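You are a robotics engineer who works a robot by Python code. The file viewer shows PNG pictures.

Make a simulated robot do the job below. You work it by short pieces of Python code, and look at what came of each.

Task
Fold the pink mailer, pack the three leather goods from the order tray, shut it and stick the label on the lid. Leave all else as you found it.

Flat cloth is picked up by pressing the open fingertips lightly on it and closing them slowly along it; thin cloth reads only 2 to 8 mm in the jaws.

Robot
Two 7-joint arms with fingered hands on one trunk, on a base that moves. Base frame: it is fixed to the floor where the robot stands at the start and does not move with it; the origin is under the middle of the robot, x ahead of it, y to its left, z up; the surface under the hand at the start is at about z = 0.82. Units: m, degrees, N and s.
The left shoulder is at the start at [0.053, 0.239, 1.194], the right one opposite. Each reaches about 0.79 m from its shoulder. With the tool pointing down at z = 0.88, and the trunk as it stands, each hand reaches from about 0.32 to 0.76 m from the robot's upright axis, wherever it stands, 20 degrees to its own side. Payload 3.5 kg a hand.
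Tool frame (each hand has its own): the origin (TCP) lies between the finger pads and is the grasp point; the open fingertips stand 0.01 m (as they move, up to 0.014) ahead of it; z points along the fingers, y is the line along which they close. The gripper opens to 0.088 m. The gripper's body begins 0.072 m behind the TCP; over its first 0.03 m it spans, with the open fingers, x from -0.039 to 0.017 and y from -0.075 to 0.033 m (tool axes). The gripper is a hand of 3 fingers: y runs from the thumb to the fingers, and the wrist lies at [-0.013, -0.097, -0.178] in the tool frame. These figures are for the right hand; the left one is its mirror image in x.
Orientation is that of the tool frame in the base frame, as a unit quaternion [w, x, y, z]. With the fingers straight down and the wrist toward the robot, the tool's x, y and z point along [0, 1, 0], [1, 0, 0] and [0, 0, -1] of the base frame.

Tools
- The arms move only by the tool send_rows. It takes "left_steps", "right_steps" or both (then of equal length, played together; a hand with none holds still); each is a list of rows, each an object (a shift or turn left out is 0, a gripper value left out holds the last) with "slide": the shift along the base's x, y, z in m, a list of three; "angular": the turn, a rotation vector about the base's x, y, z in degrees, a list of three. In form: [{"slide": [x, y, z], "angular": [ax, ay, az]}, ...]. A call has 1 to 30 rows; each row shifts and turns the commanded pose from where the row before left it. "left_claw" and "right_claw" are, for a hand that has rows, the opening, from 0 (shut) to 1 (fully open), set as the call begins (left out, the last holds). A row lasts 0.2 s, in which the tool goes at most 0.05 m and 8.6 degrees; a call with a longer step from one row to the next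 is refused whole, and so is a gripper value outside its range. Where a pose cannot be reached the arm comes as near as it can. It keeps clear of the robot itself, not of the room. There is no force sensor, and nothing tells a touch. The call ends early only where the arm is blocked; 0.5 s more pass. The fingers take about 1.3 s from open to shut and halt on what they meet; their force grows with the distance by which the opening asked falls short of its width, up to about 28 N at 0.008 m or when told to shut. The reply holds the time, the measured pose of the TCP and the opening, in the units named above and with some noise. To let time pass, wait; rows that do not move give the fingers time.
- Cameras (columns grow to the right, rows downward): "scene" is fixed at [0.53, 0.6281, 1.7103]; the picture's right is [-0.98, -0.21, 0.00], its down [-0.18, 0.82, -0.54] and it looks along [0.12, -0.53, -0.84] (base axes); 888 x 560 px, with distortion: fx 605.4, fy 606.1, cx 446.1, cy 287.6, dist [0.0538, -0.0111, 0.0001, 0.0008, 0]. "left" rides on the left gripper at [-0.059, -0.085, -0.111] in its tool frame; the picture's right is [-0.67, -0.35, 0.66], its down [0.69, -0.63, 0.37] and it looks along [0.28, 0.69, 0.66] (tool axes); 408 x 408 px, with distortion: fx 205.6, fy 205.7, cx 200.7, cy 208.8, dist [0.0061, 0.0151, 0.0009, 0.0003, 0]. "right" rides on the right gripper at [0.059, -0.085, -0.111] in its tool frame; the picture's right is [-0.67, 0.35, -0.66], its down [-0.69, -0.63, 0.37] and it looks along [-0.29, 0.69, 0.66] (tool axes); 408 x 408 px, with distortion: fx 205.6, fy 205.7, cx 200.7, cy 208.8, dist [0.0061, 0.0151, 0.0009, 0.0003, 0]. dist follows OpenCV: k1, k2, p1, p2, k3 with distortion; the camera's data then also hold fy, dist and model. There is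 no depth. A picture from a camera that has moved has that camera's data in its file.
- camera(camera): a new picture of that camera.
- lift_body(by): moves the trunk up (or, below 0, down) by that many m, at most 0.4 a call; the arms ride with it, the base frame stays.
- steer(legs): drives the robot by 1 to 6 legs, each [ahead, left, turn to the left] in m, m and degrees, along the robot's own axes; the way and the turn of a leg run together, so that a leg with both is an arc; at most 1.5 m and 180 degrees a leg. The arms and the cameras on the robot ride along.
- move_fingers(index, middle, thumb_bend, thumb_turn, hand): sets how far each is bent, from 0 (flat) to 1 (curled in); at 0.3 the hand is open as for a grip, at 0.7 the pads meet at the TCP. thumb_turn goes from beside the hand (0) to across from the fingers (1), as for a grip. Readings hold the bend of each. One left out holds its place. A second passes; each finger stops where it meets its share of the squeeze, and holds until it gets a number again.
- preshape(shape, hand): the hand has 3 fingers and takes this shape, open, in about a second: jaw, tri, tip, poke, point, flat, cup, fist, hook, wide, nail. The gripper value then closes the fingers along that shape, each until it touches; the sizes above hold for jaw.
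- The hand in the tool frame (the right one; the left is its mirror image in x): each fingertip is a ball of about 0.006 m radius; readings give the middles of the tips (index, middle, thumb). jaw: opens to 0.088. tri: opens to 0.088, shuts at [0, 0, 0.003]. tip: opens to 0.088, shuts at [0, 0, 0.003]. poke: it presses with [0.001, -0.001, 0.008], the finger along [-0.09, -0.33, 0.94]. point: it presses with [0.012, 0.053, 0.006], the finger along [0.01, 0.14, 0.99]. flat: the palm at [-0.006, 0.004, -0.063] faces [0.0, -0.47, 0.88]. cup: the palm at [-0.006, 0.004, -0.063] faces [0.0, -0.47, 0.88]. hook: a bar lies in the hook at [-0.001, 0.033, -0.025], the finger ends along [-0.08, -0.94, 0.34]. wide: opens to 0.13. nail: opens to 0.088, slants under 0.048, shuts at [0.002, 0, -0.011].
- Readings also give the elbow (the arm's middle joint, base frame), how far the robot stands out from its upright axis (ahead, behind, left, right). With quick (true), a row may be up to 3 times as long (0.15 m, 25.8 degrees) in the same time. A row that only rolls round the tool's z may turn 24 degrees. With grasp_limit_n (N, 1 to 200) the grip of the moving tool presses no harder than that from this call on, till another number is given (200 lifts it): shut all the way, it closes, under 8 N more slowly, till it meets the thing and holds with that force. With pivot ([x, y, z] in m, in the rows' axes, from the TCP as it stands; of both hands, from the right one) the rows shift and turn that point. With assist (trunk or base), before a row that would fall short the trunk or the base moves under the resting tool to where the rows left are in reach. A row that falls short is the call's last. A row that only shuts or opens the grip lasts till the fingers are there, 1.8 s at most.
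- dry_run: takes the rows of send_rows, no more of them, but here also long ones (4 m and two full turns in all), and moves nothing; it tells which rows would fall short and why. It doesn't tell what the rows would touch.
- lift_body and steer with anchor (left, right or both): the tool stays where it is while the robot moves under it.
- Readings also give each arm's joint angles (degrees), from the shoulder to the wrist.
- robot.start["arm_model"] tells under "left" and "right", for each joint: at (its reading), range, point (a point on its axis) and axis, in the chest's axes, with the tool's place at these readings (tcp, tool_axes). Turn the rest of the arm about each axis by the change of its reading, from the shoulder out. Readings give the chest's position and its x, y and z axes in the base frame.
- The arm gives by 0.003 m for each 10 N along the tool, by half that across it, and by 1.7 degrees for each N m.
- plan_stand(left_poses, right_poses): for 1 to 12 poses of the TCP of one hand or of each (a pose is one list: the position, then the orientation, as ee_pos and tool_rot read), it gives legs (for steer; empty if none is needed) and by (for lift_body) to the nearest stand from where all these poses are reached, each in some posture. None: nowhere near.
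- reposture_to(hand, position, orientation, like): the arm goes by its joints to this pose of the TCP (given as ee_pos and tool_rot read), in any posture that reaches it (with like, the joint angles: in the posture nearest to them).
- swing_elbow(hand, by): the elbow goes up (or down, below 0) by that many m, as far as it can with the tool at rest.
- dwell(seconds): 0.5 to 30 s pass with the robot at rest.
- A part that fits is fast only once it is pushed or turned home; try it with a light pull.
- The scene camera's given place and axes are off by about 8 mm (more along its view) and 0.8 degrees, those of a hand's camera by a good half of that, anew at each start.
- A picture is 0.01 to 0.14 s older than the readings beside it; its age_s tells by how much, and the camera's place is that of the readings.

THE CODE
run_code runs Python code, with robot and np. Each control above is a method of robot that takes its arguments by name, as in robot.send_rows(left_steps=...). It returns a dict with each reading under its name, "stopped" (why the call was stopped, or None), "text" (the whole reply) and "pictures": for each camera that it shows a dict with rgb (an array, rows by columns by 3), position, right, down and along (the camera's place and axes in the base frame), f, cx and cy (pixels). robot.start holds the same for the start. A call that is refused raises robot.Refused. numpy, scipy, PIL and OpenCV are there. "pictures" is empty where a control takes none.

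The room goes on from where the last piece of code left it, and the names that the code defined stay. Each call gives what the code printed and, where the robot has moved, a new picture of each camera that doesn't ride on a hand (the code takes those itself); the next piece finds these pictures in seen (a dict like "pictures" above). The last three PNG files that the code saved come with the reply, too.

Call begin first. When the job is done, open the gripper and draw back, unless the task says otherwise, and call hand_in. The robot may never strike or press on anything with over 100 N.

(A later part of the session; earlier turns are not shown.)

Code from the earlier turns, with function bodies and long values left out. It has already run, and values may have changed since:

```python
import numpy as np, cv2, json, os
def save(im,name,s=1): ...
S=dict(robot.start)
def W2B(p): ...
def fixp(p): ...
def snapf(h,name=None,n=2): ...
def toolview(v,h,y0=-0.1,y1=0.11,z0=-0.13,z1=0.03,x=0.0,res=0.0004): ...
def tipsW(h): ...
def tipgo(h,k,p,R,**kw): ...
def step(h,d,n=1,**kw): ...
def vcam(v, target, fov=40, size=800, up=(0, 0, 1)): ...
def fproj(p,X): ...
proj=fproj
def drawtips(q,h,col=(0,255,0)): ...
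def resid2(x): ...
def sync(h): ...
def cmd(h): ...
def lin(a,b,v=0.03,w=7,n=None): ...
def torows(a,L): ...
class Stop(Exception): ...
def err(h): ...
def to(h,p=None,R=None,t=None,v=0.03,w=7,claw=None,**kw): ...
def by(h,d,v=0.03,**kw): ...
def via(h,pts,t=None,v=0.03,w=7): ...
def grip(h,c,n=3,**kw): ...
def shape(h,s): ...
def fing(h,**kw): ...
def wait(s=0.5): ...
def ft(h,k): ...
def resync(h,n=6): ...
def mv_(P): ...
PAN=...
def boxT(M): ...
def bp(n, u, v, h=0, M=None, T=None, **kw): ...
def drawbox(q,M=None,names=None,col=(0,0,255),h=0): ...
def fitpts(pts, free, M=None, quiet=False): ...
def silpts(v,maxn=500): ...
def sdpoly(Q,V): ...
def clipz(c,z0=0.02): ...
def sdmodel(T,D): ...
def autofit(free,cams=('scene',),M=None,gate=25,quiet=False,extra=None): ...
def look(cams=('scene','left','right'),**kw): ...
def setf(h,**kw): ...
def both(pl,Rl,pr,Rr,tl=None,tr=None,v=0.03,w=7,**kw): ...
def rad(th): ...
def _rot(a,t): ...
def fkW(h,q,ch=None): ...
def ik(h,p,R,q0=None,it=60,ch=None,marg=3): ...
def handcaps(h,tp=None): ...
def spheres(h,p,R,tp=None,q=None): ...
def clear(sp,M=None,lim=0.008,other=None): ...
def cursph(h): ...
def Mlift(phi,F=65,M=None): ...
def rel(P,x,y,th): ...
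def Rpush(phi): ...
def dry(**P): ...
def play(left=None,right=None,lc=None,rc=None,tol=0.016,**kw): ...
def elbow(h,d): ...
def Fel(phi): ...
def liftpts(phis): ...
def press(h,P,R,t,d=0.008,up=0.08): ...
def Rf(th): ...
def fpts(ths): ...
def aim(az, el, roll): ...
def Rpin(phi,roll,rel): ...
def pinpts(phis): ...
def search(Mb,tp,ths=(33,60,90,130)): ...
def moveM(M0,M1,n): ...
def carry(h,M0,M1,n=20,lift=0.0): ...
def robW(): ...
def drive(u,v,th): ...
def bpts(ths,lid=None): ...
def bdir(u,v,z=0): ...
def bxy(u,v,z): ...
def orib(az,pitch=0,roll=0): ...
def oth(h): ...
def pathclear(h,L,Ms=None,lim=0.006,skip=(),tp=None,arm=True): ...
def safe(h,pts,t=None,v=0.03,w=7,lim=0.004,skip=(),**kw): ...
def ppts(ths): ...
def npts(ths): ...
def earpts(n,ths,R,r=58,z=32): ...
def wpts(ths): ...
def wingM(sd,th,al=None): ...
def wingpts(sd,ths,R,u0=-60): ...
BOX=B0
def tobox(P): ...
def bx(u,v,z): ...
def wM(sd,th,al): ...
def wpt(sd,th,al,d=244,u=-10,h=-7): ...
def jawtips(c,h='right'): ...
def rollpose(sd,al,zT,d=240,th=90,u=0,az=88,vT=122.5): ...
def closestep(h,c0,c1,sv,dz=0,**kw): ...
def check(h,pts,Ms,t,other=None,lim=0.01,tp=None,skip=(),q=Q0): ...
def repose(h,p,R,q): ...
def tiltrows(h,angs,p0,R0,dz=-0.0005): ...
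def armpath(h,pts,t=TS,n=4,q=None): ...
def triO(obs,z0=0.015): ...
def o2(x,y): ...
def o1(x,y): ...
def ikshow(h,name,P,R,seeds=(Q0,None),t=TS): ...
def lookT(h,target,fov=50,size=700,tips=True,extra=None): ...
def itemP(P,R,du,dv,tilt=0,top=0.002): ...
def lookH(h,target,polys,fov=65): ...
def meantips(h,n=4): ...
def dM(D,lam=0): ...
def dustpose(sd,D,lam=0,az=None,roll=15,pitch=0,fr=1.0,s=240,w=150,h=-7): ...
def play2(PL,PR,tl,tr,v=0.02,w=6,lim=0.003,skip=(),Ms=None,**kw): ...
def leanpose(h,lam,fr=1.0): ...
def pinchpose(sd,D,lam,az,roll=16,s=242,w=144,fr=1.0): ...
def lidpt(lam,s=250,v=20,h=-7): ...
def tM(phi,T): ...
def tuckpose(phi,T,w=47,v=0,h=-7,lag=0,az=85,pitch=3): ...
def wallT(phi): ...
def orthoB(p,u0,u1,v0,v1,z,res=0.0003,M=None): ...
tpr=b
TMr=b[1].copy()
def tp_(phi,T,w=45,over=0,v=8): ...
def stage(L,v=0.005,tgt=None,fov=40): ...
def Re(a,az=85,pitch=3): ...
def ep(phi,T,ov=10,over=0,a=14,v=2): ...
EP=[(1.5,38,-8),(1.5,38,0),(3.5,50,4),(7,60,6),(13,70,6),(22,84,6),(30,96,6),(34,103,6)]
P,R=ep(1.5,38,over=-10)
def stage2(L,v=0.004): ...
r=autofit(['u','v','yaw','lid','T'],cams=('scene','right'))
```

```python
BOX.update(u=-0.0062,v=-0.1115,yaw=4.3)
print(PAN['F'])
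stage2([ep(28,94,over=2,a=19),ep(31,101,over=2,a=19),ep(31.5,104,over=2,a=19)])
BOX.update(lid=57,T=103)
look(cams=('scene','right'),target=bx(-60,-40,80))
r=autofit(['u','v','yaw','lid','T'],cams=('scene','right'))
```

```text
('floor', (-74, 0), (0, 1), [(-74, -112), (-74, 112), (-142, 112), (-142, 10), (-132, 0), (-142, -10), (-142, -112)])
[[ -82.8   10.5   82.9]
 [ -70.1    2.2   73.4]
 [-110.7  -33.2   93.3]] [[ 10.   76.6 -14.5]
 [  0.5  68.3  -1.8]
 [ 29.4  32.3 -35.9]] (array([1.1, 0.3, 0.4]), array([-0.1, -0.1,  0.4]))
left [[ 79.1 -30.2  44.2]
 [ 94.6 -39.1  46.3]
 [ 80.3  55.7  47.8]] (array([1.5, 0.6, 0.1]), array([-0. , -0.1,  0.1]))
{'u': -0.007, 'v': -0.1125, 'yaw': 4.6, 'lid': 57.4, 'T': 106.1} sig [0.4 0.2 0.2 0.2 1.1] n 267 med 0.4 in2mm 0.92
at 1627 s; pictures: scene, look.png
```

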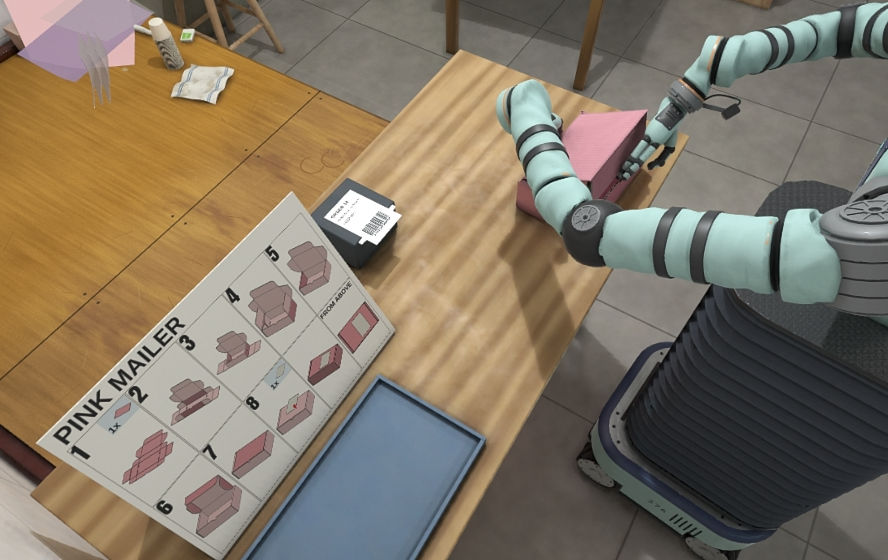

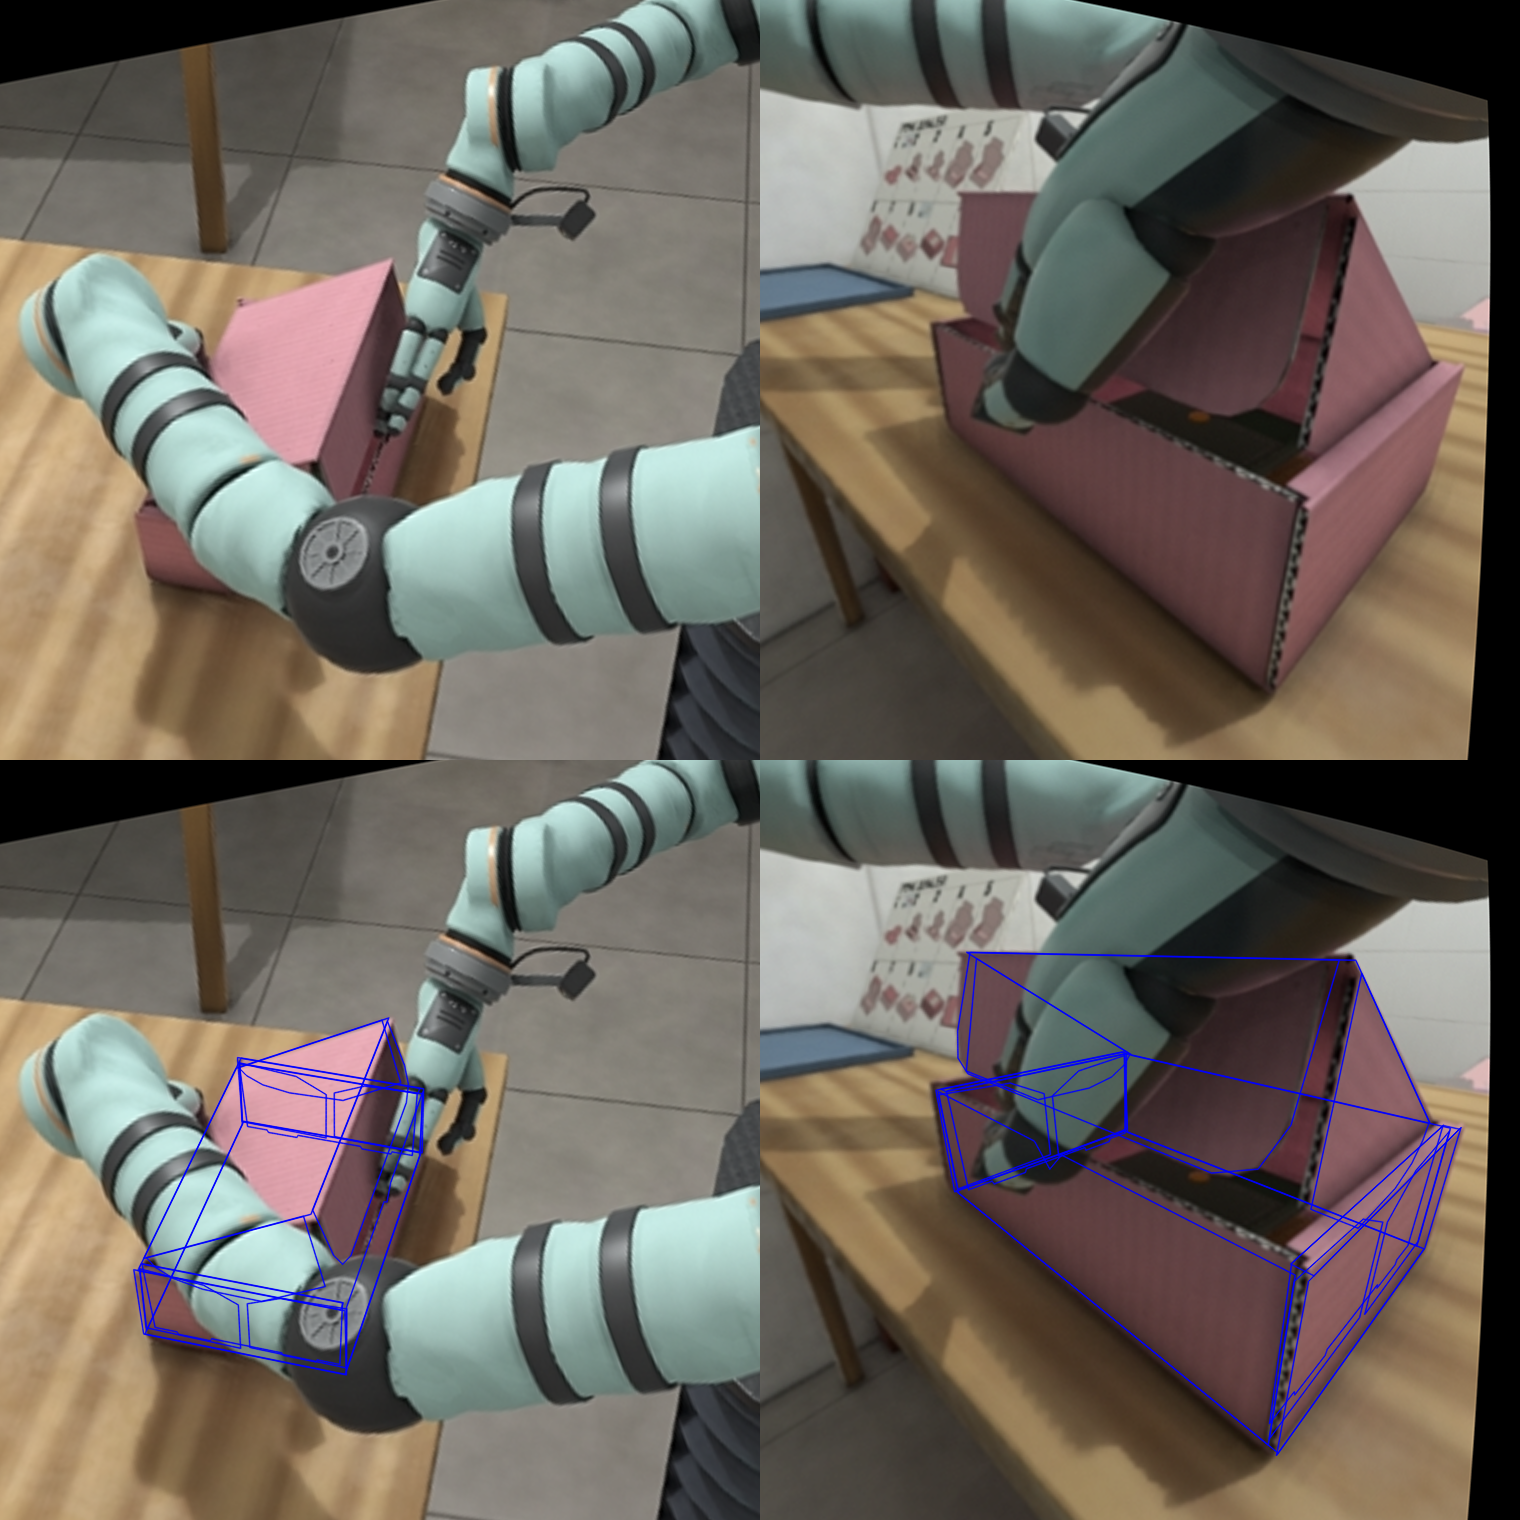

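```python
BOX.update(r)
stage2([ep(30.5,96,over=0,a=19),ep(30,85,over=-3,a=19),ep(30,72,over=-8,a=19),ep(30,62,over=-14,a=19)],v=0.005)
BOX.update(lid=58.5,T=74)
look(cams=('scene','right'),target=bx(-60,-40,90))
r=autofit(['u','v','yaw','lid','T'],cams=('scene','right'))
```

```text
[[-133.8   10.9  101.4]
 [-123.1    0.4   90.2]
 [-162.   -32.4  112.1]] [[ 10.   76.6 -14.5]
 [  2.7  66.   -0.9]
 [ 29.2  32.6 -36.2]] (array([0.5, 0.5, 0.9]), array([ 0.1, -0.2, -0. ]))
left [[ 79.1 -40.2  46.6]
 [ 94.4 -38.3  47.3]
 [ 80.8  60.5  47.2]] (array([0.5, 0.8, 1.1]), array([-0. , -0.1,  0.1]))
{'u': -0.0084, 'v': -0.1121, 'yaw': 4.7, 'lid': 58.2, 'T': 81.5} sig [0.4 0.3 0.2 0.3 0.9] n 277 med 0.42 in2mm 0.95
at 1639 s; pictures: scene, look.png
```

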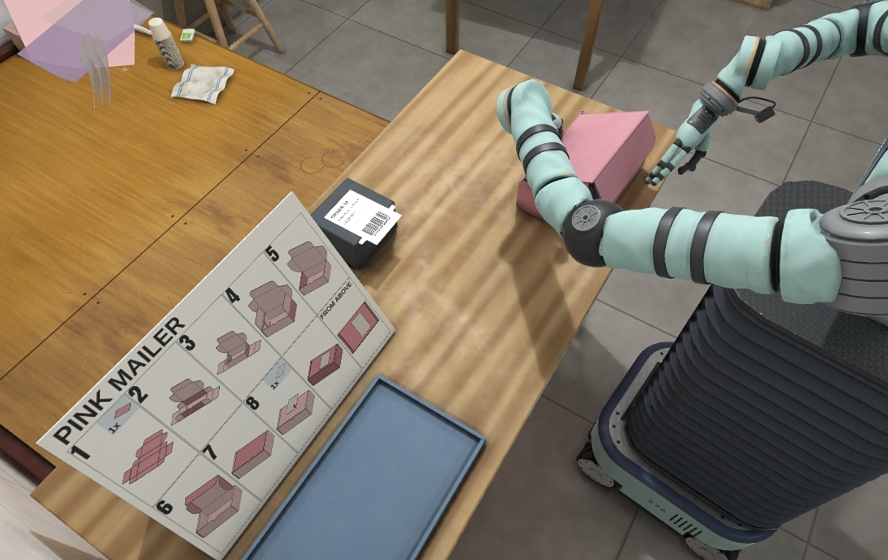

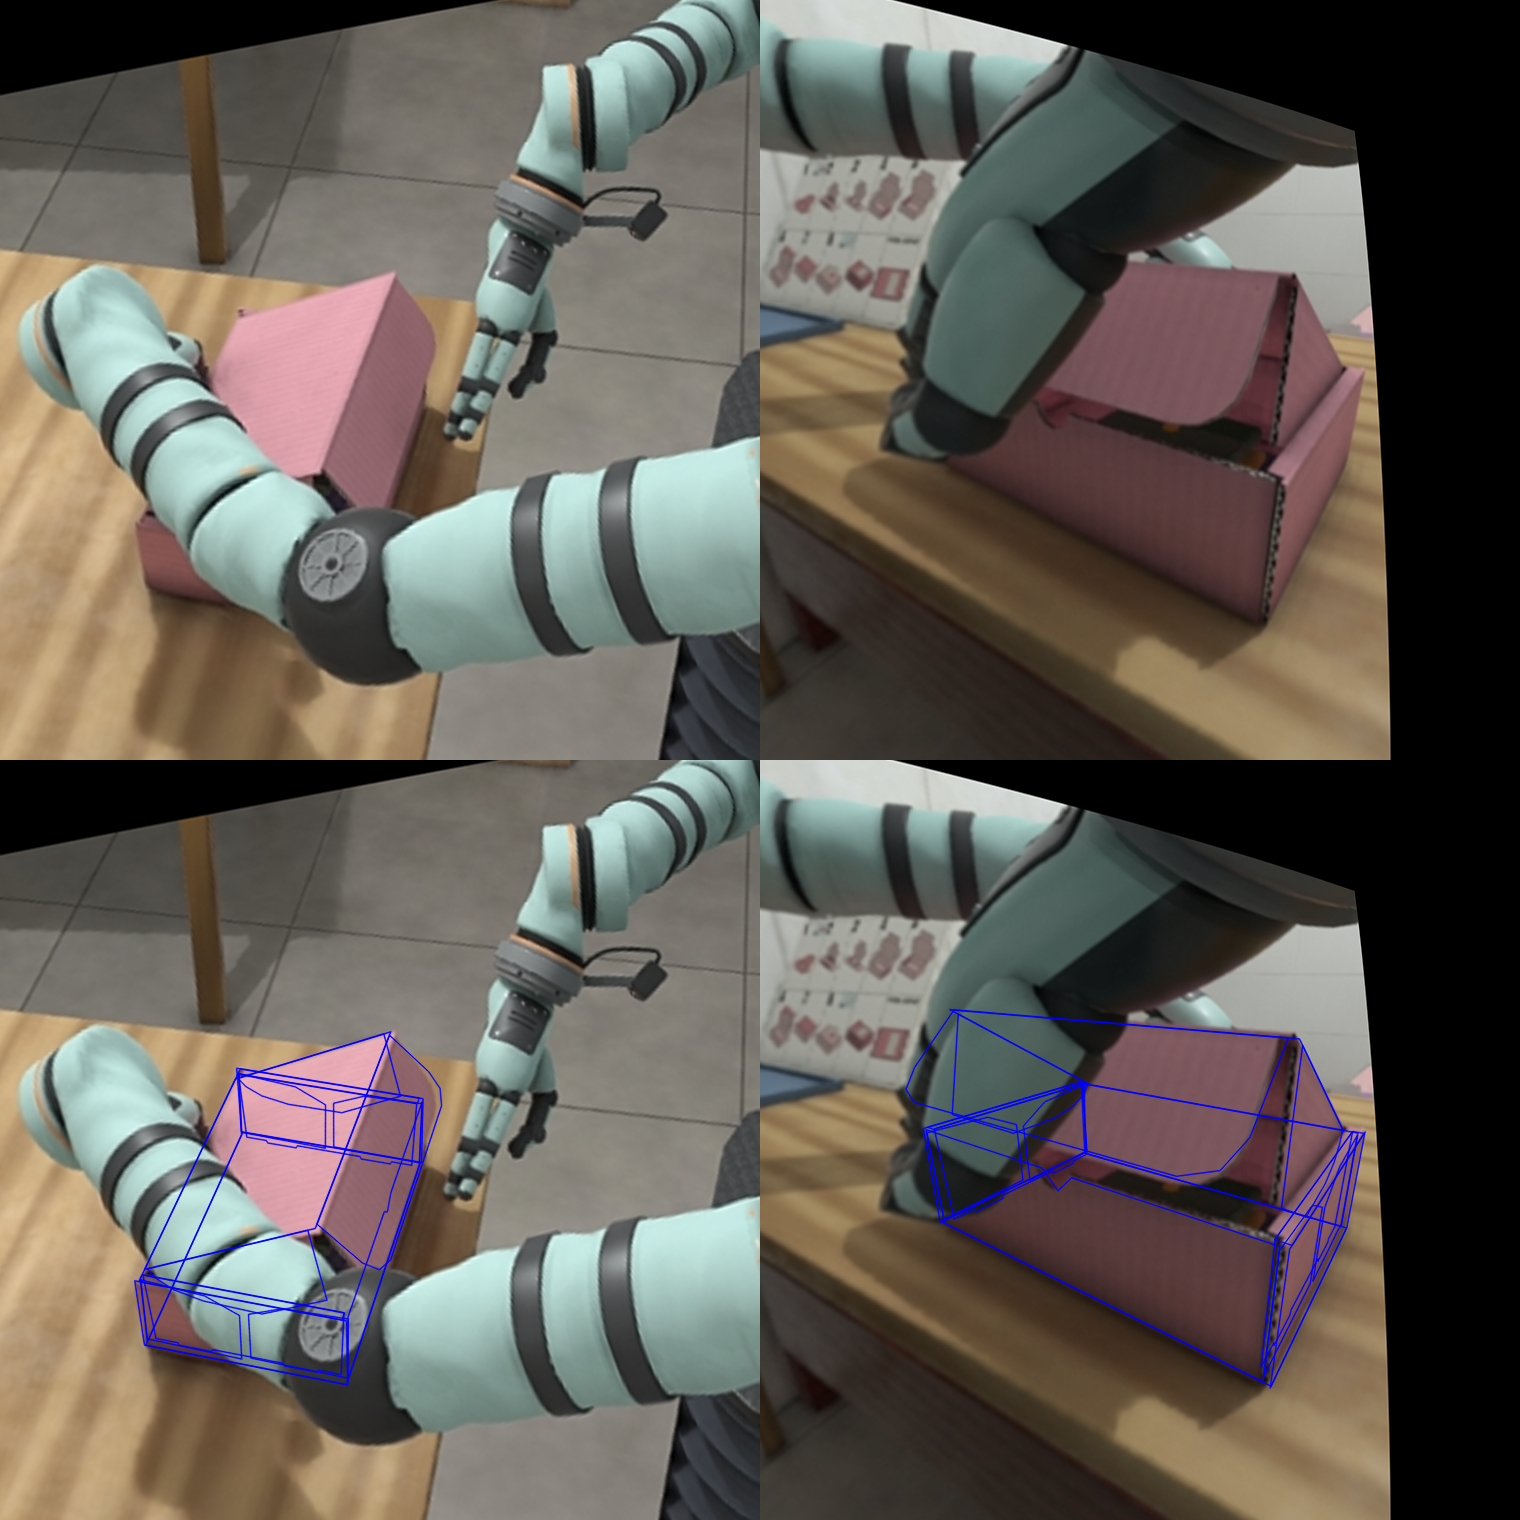

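```python
BOX.update(r)
print(setf('right',index=0.05,middle=0.2))
a,b=meantips('right',2); tpr=b; TMr=b[1].copy(); print(TMr)
def fp(phi,T,w=47,over=0,a=None,v=1):
    P=bp('T',285+w,v,-7+over,M=tM(phi,T))
    return P,Re(a if a is not None else min(T-phi-8,62))
FP=[(30.3,81,-10),(30.3,81,0),(30,92,2),(29,104,3),(26,105,3),(22,102,3)]
for phi,T,o in FP:
    P,R=fp(phi,T,over=o); print(phi,T,tobox(bp('T',347,0,0,M=tM(phi,T))).round(1),tobox(P).round(1))
    check('right',[fp(phi,T,over=min(o,0))],[tM(phi,T)],TMr,tp=tpr,lim=0.008)
```

```text
([0.05, 0.2, 1.0, 0.26], [[0.009, 0.0765, -0.016], [-0.0092, 0.0638, 0.0003], [0.03, 0.0333, -0.036]])
[-0.0092  0.0638  0.0003]
30.3 81 [-90.9   0.   92.9] [-94.6   1.  115.3]
[-0.106 -0.182  0.103] [ 16.  39. -36. 137.  48. -66. -22.] 0.0 {}
30.3 81 [-90.9   0.   92.9] [-86.8   1.  108.9]
[-0.099 -0.181  0.097] [ 16.  39. -36. 135.  48. -65. -23.] 0.0 {('middle2', 'T'): 0.0}
30 92 [-81.1   0.   85.5] [-78.5   1.  101.1]
[-0.09  -0.181  0.088] [  8.  35. -35. 133.  36. -52. -38.] 0.0 {('middle2', 'T'): 0.0}
29 104 [-69.3  -0.   78.2] [-69.3   1.   93.7]
[-0.08 -0.18  0.08] [  4.  32. -35. 129.  29. -41. -50.] 0.0 {('middle2', 'T'): -0.0}
26 105 [-68.6  -0.   70.5] [-69.6   1.   86. ]
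[-0.08  -0.18   0.072] [  4.  32. -35. 128.  29. -39. -51.] 0.0 {('middle2', 'T'): -0.0}
22 102 [-71.6  -0.   61.2] [-72.9   1.   76.6]
[-0.083 -0.18   0.063] [  2.  31. -35. 127.  28. -37. -53.] 0.0 {('middle2', 'F'): 5.2, ('middle2', 'T'): -0.0}
at 1645 s; pictures: scene
```

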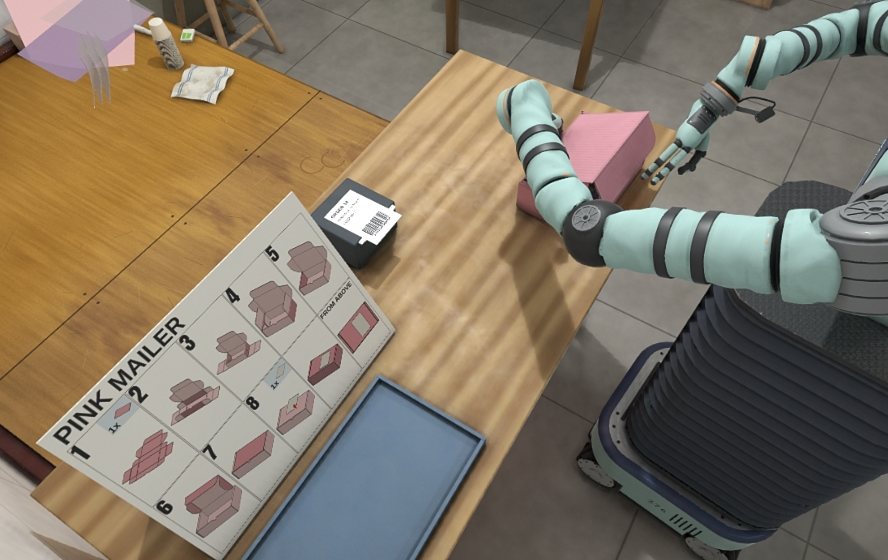

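```python
P,R=fp(30.3,81,over=-10)
safe('right',[(bx(-120,1,115),R),(P,R)],t=TMr,v=0.012,lim=0.002)
stage([fp(30.3,81),fp(30.3,92,over=2),fp(29.5,104,over=3)],v=0.004)
BOX.update(lid=59.5,T=103)
look(cams=('scene','right'),target=bx(-60,-40,80))
r=autofit(['u','v','yaw','lid','T'],cams=('scene','right'))
```

```text
[[ -92.1   13.6   88.6]
 [ -69.3    0.5   98.5]
 [-118.9  -29.7   75.9]] [-11.4  64.2  -1.2] (array([ 0.4, -0. ,  0.8]), array([ 0.1, -0.3,  0.2]))
left [[ 82.5 -36.4  47.2]
 [ 96.2 -39.4  47.7]
 [ 82.4  59.5  48.1]] (array([1. , 0.4, 1.5]), array([-0.1, -0. ,  0.2]))
{'u': -0.0073, 'v': -0.1106, 'yaw': 4.7, 'lid': 61.8, 'T': 96.7} sig [0.4 0.3 0.2 0.4 1.2] n 173 med 0.36 in2mm 0.96
at 1655 s; pictures: scene, look.png
```

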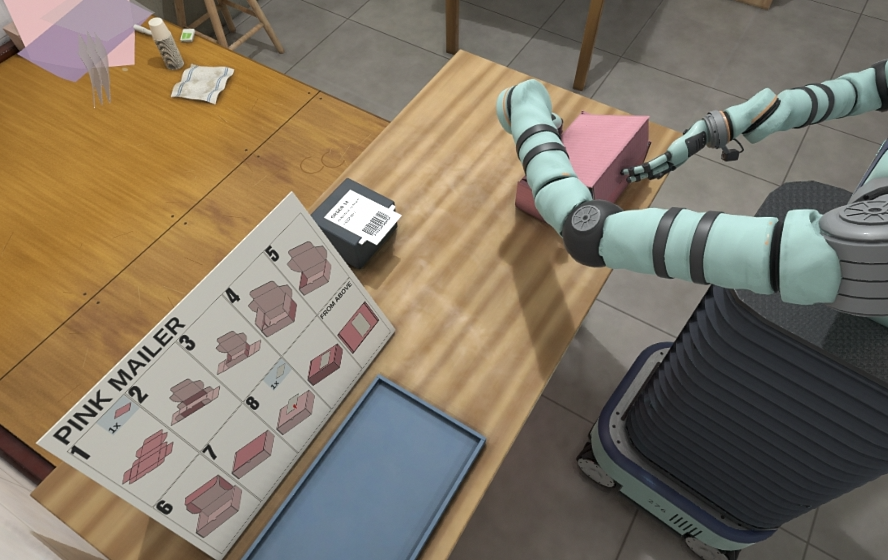

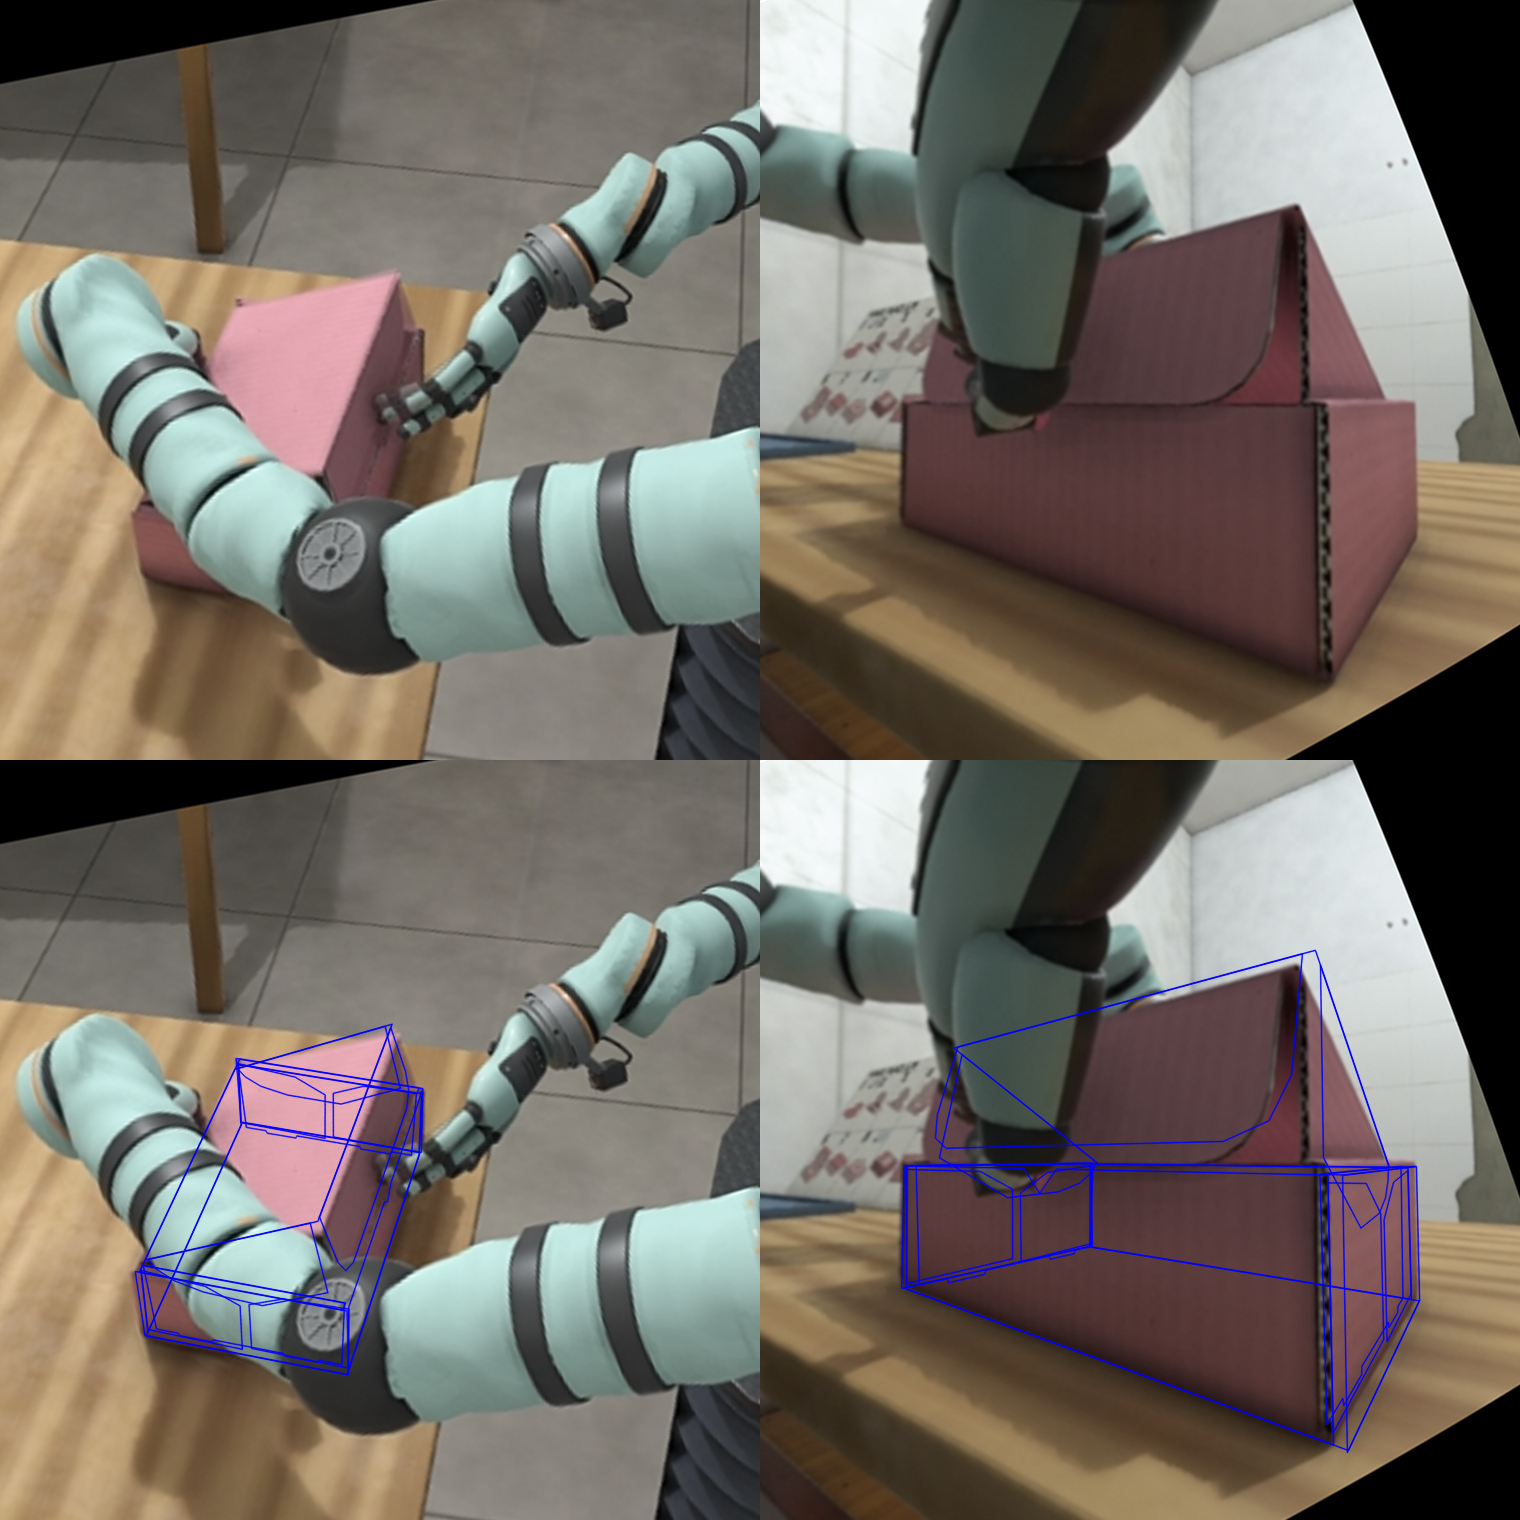

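```python
BOX.update(lid=61.8,T=102)
ps=snapf('scene'); pr=snapf('right')
q1=vcam(ps,bx(-70,-50,85),fov=9,size=760); q2=vcam(pr,bx(-72,-70,78),fov=32,size=760)
ims=[]
for q in (q1,q2):
    im=q['rgb'].copy()
    for T,col in ((97,(255,0,0)),(108,(0,0,255))):
        M=tM(26.7,T); poly=[bp('T',s,v,0,M=M) for s,v in ((285,-99.5),(320,-99.5),(338,-92),(347,-72),(347,72))]
        cv2.polylines(im,[np.round(proj(q,W2B(np.array(poly)))).astype(np.int32)],False,col,1)
    poly=[bp('F',-142,v,0) for v in (-112,112)]
    cv2.polylines(im,[np.round(proj(q,W2B(np.array(poly)))).astype(np.int32)],False,(0,255,0),1)
    ims.append(im)
save(np.vstack([np.hstack([q1['rgb'],q2['rgb']]),np.hstack(ims)]),'look.png')
```

```text
at 1655 s; pictures: look.png
```

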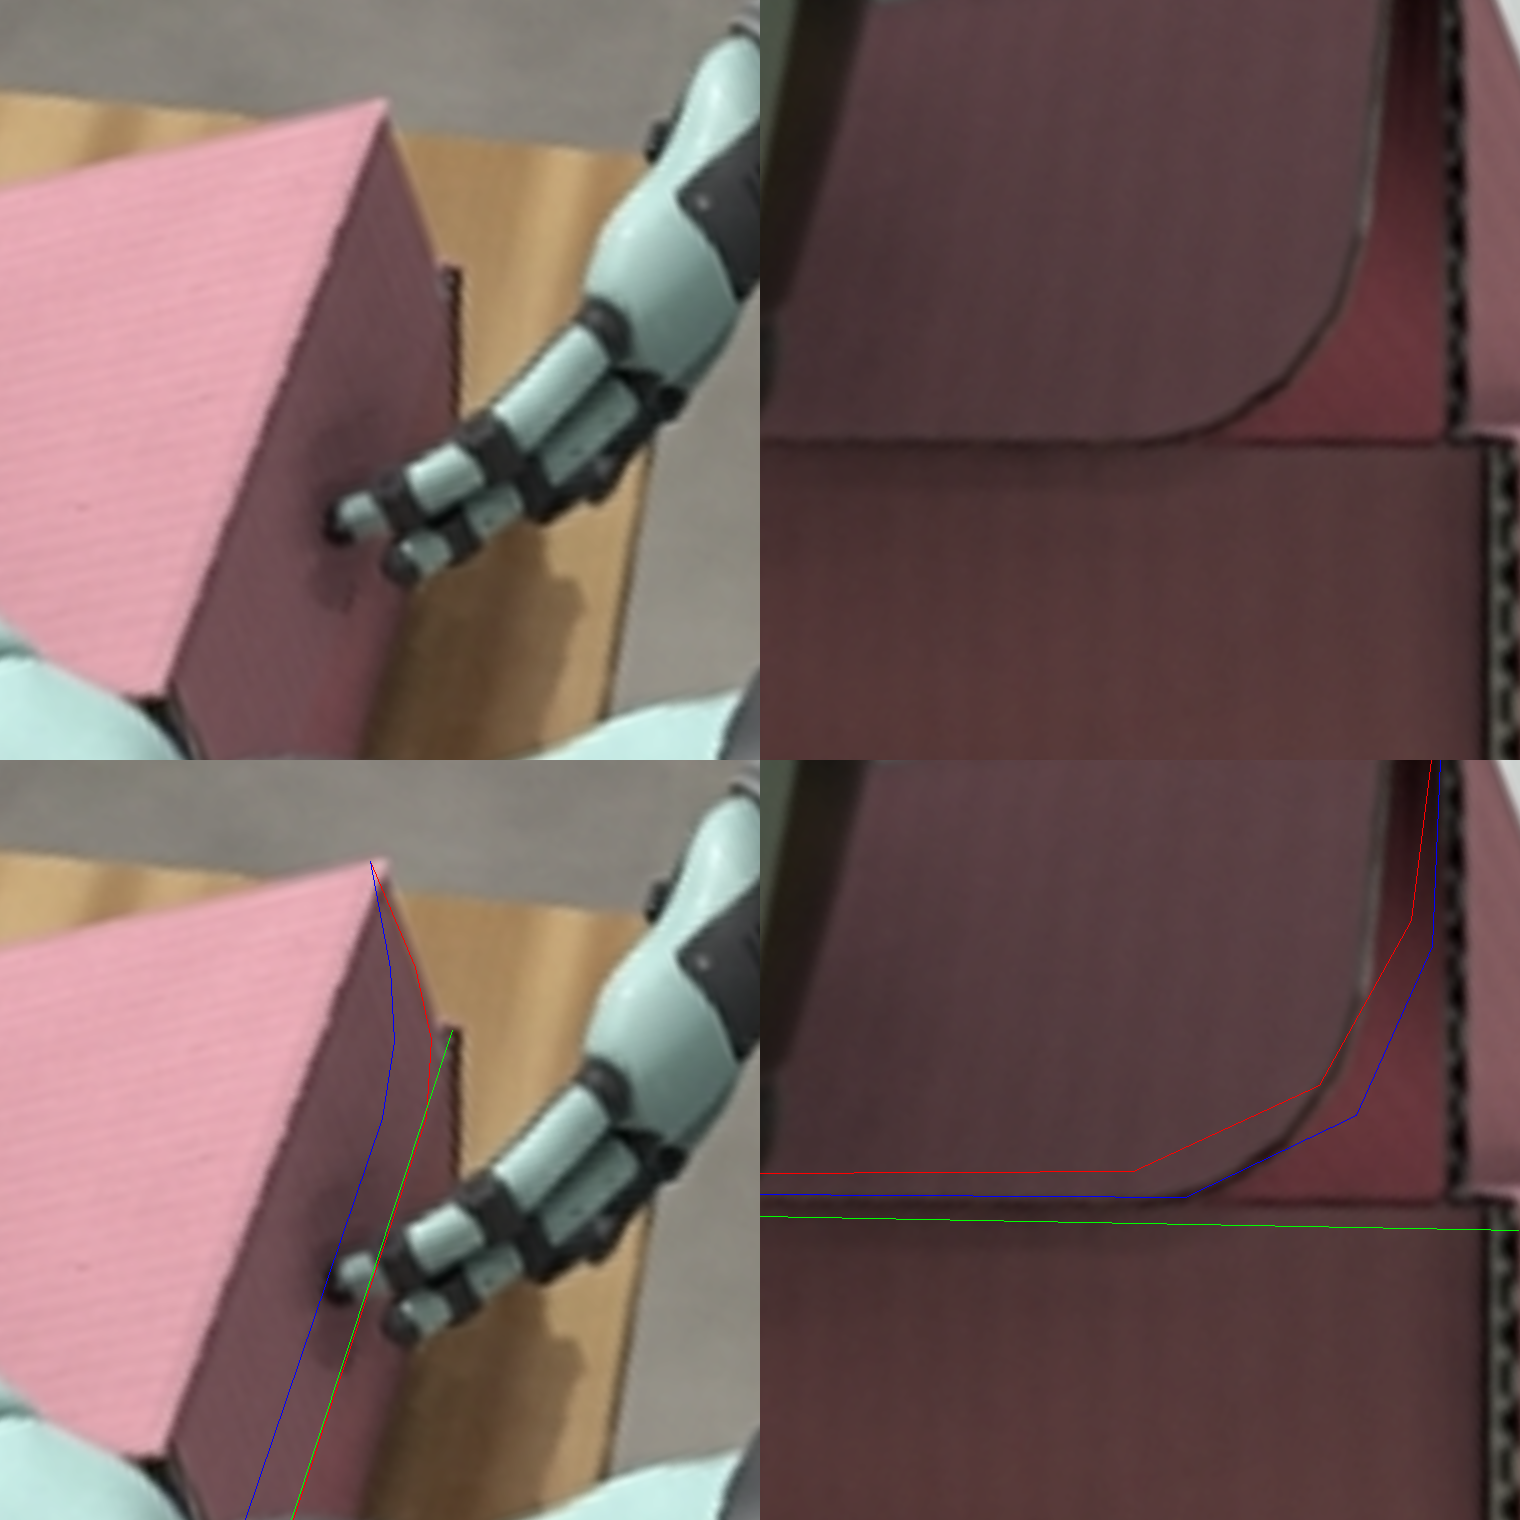

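```python
a,b=meantips('right',2); print(tobox(a).round(1),(b*1000).round(1),err('right'))
BOX.update(lid=62.5,T=95)
look(cams=('scene','right'),target=bx(-60,-40,80))
r=autofit(['u','v','yaw','lid','T'],cams=('scene',))
r=autofit(['u','v','yaw','lid','T'],cams=('right',))
```

```text
[[ -92.8   15.    88.7]
 [ -67.2    2.5   99.1]
 [-119.5  -28.4   76.4]] [[  9.   76.5 -16. ]
 [-13.1  64.9   1.2]
 [ 28.6  32.4 -36.4]] (array([-0.6,  0.7,  1.3]), array([-0.1, -0.2,  0.3]))
{'u': -0.0062, 'v': -0.1148, 'yaw': 5.5, 'lid': 61.0, 'T': 2269.6} sig [0.5 0.8 0.3 0.4 1.5] n 134 med 0.29 in2mm 0.94
{'u': 0.0114, 'v': -0.1107, 'yaw': 6.1, 'lid': 62.5, 'T': 95.0} sig [ 12.6   5.3   5.4 199.  199. ] n 46 med 0.12 in2mm 0.91
at 1656 s; pictures: scene, look.png
```

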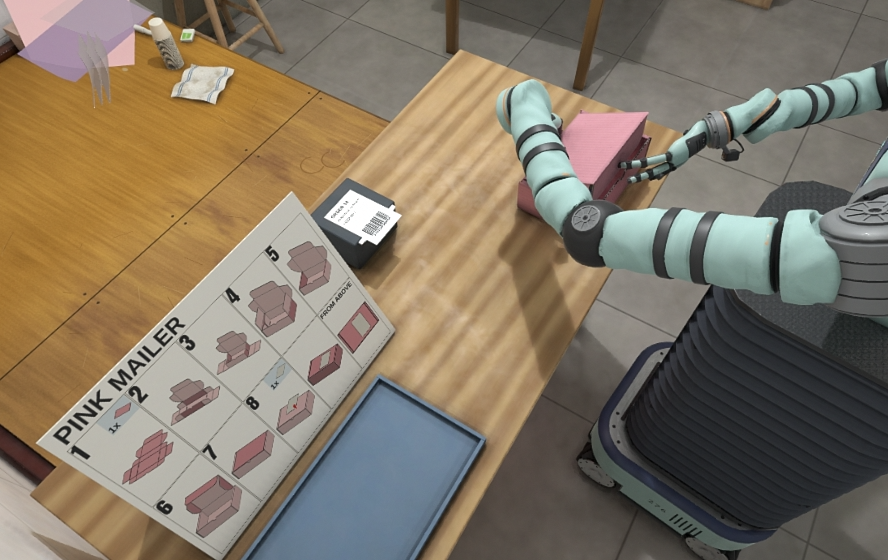

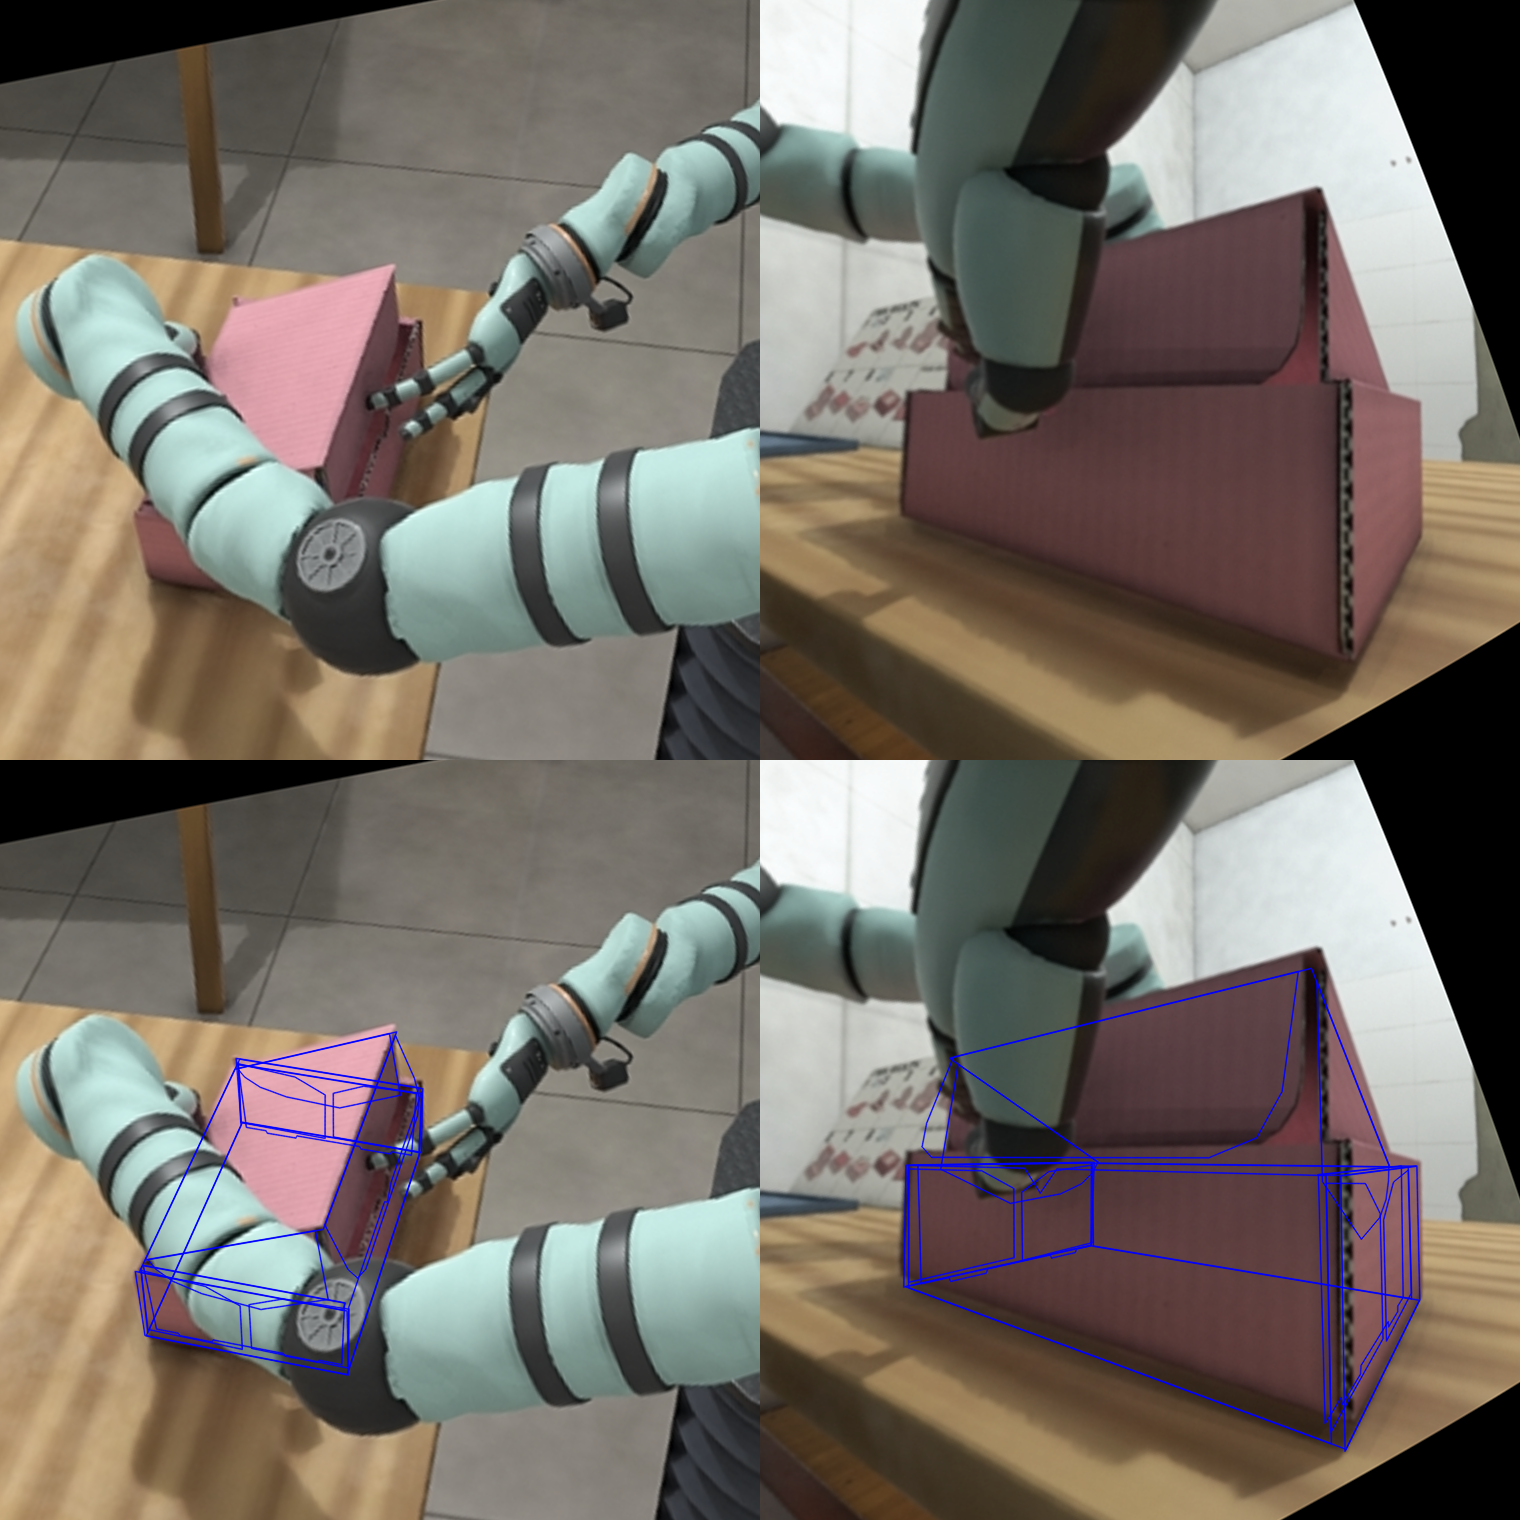

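```python
ims=[]
for i in range(8):
    rr=robot.camera(camera='scene'); p=rr['pictures']['scene']
    ims.append(cv2.resize(p['rgb'][100:230,570:700],None,fx=3,fy=3,interpolation=cv2.INTER_CUBIC))
    print(rr.get('time'),np.round(np.array(rr['right_fingertips'][1])*1000,1) if 'right_fingertips' in rr else list(rr.keys()))
save(np.vstack([np.hstack(ims[:4]),np.hstack(ims[4:])]),'look.png')
```

```text
None ['stopped', 'text', 'taken', 'pictures']
None ['stopped', 'text', 'taken', 'pictures']
None ['stopped', 'text', 'taken', 'pictures']
None ['stopped', 'text', 'taken', 'pictures']
None ['stopped', 'text', 'taken', 'pictures']
None ['stopped', 'text', 'taken', 'pictures']
None ['stopped', 'text', 'taken', 'pictures']
None ['stopped', 'text', 'taken', 'pictures']
at 1656 s; pictures: look.png
```

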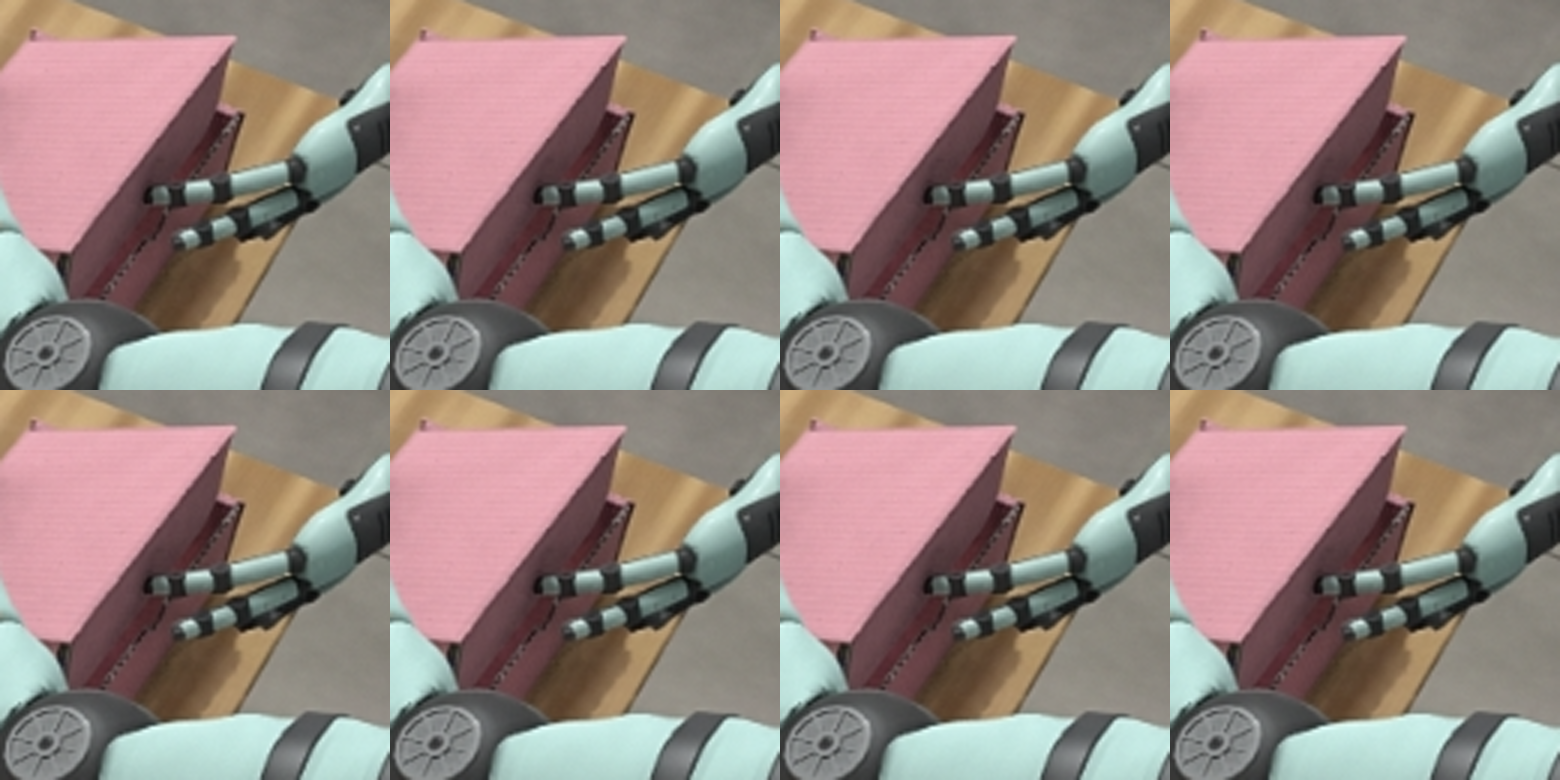

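```python
ims=[]
for i in range(8):
    wait(0.5); p=robot.camera(camera='scene')['pictures']['scene']
    ims.append(cv2.resize(p['rgb'][100:230,570:700],None,fx=3,fy=3,interpolation=cv2.INTER_CUBIC))
    print(np.round(np.array(S['right_fingertips'][1])*1000,1),S['right_bend'],err('right')[0],np.round(np.array(S['left_fingertips'])[[0,2]]*1000,0).tolist())
save(np.vstack([np.hstack(ims[:4]),np.hstack(ims[4:])]),'look.png')
```

```text
[-13.2  63.3   2.9] [0.05, 0.19, 1.0, 0.27] [-0.5  0.6  1.2] [[-5.0, 43.0, 3.0], [0.0, -50.0, 1.0]]
[-13.2  63.3   2.9] [0.05, 0.19, 1.0, 0.27] [-0.6  0.6  1.3] [[-5.0, 42.0, 4.0], [0.0, -50.0, 1.0]]
[-13.2  63.3   2.9] [0.05, 0.19, 1.0, 0.27] [-0.6  0.4  1.2] [[-5.0, 42.0, 4.0], [0.0, -50.0, 1.0]]
[-13.2  63.3   2.9] [0.05, 0.19, 1.0, 0.27] [-0.5  0.5  1.2] [[-6.0, 41.0, 4.0], [0.0, -50.0, 1.0]]
[-13.2  63.3   2.9] [0.05, 0.19, 1.0, 0.27] [-0.5  0.5  1.3] [[-6.0, 41.0, 4.0], [0.0, -50.0, 1.0]]
[-13.2  63.3   2.9] [0.05, 0.19, 1.0, 0.27] [-0.5  0.5  1.3] [[-6.0, 41.0, 4.0], [0.0, -50.0, 1.0]]
[-13.2  63.3   2.9] [0.05, 0.19, 1.0, 0.27] [-0.5  0.5  1.3] [[-6.0, 41.0, 4.0], [0.0, -50.0, 1.0]]
[-13.2  63.3   2.9] [0.05, 0.19, 1.0, 0.27] [-0.5  0.5  1.3] [[-6.0, 41.0, 4.0], [0.0, -50.0, 1.0]]
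at 1660 s; pictures: scene, look.png
```

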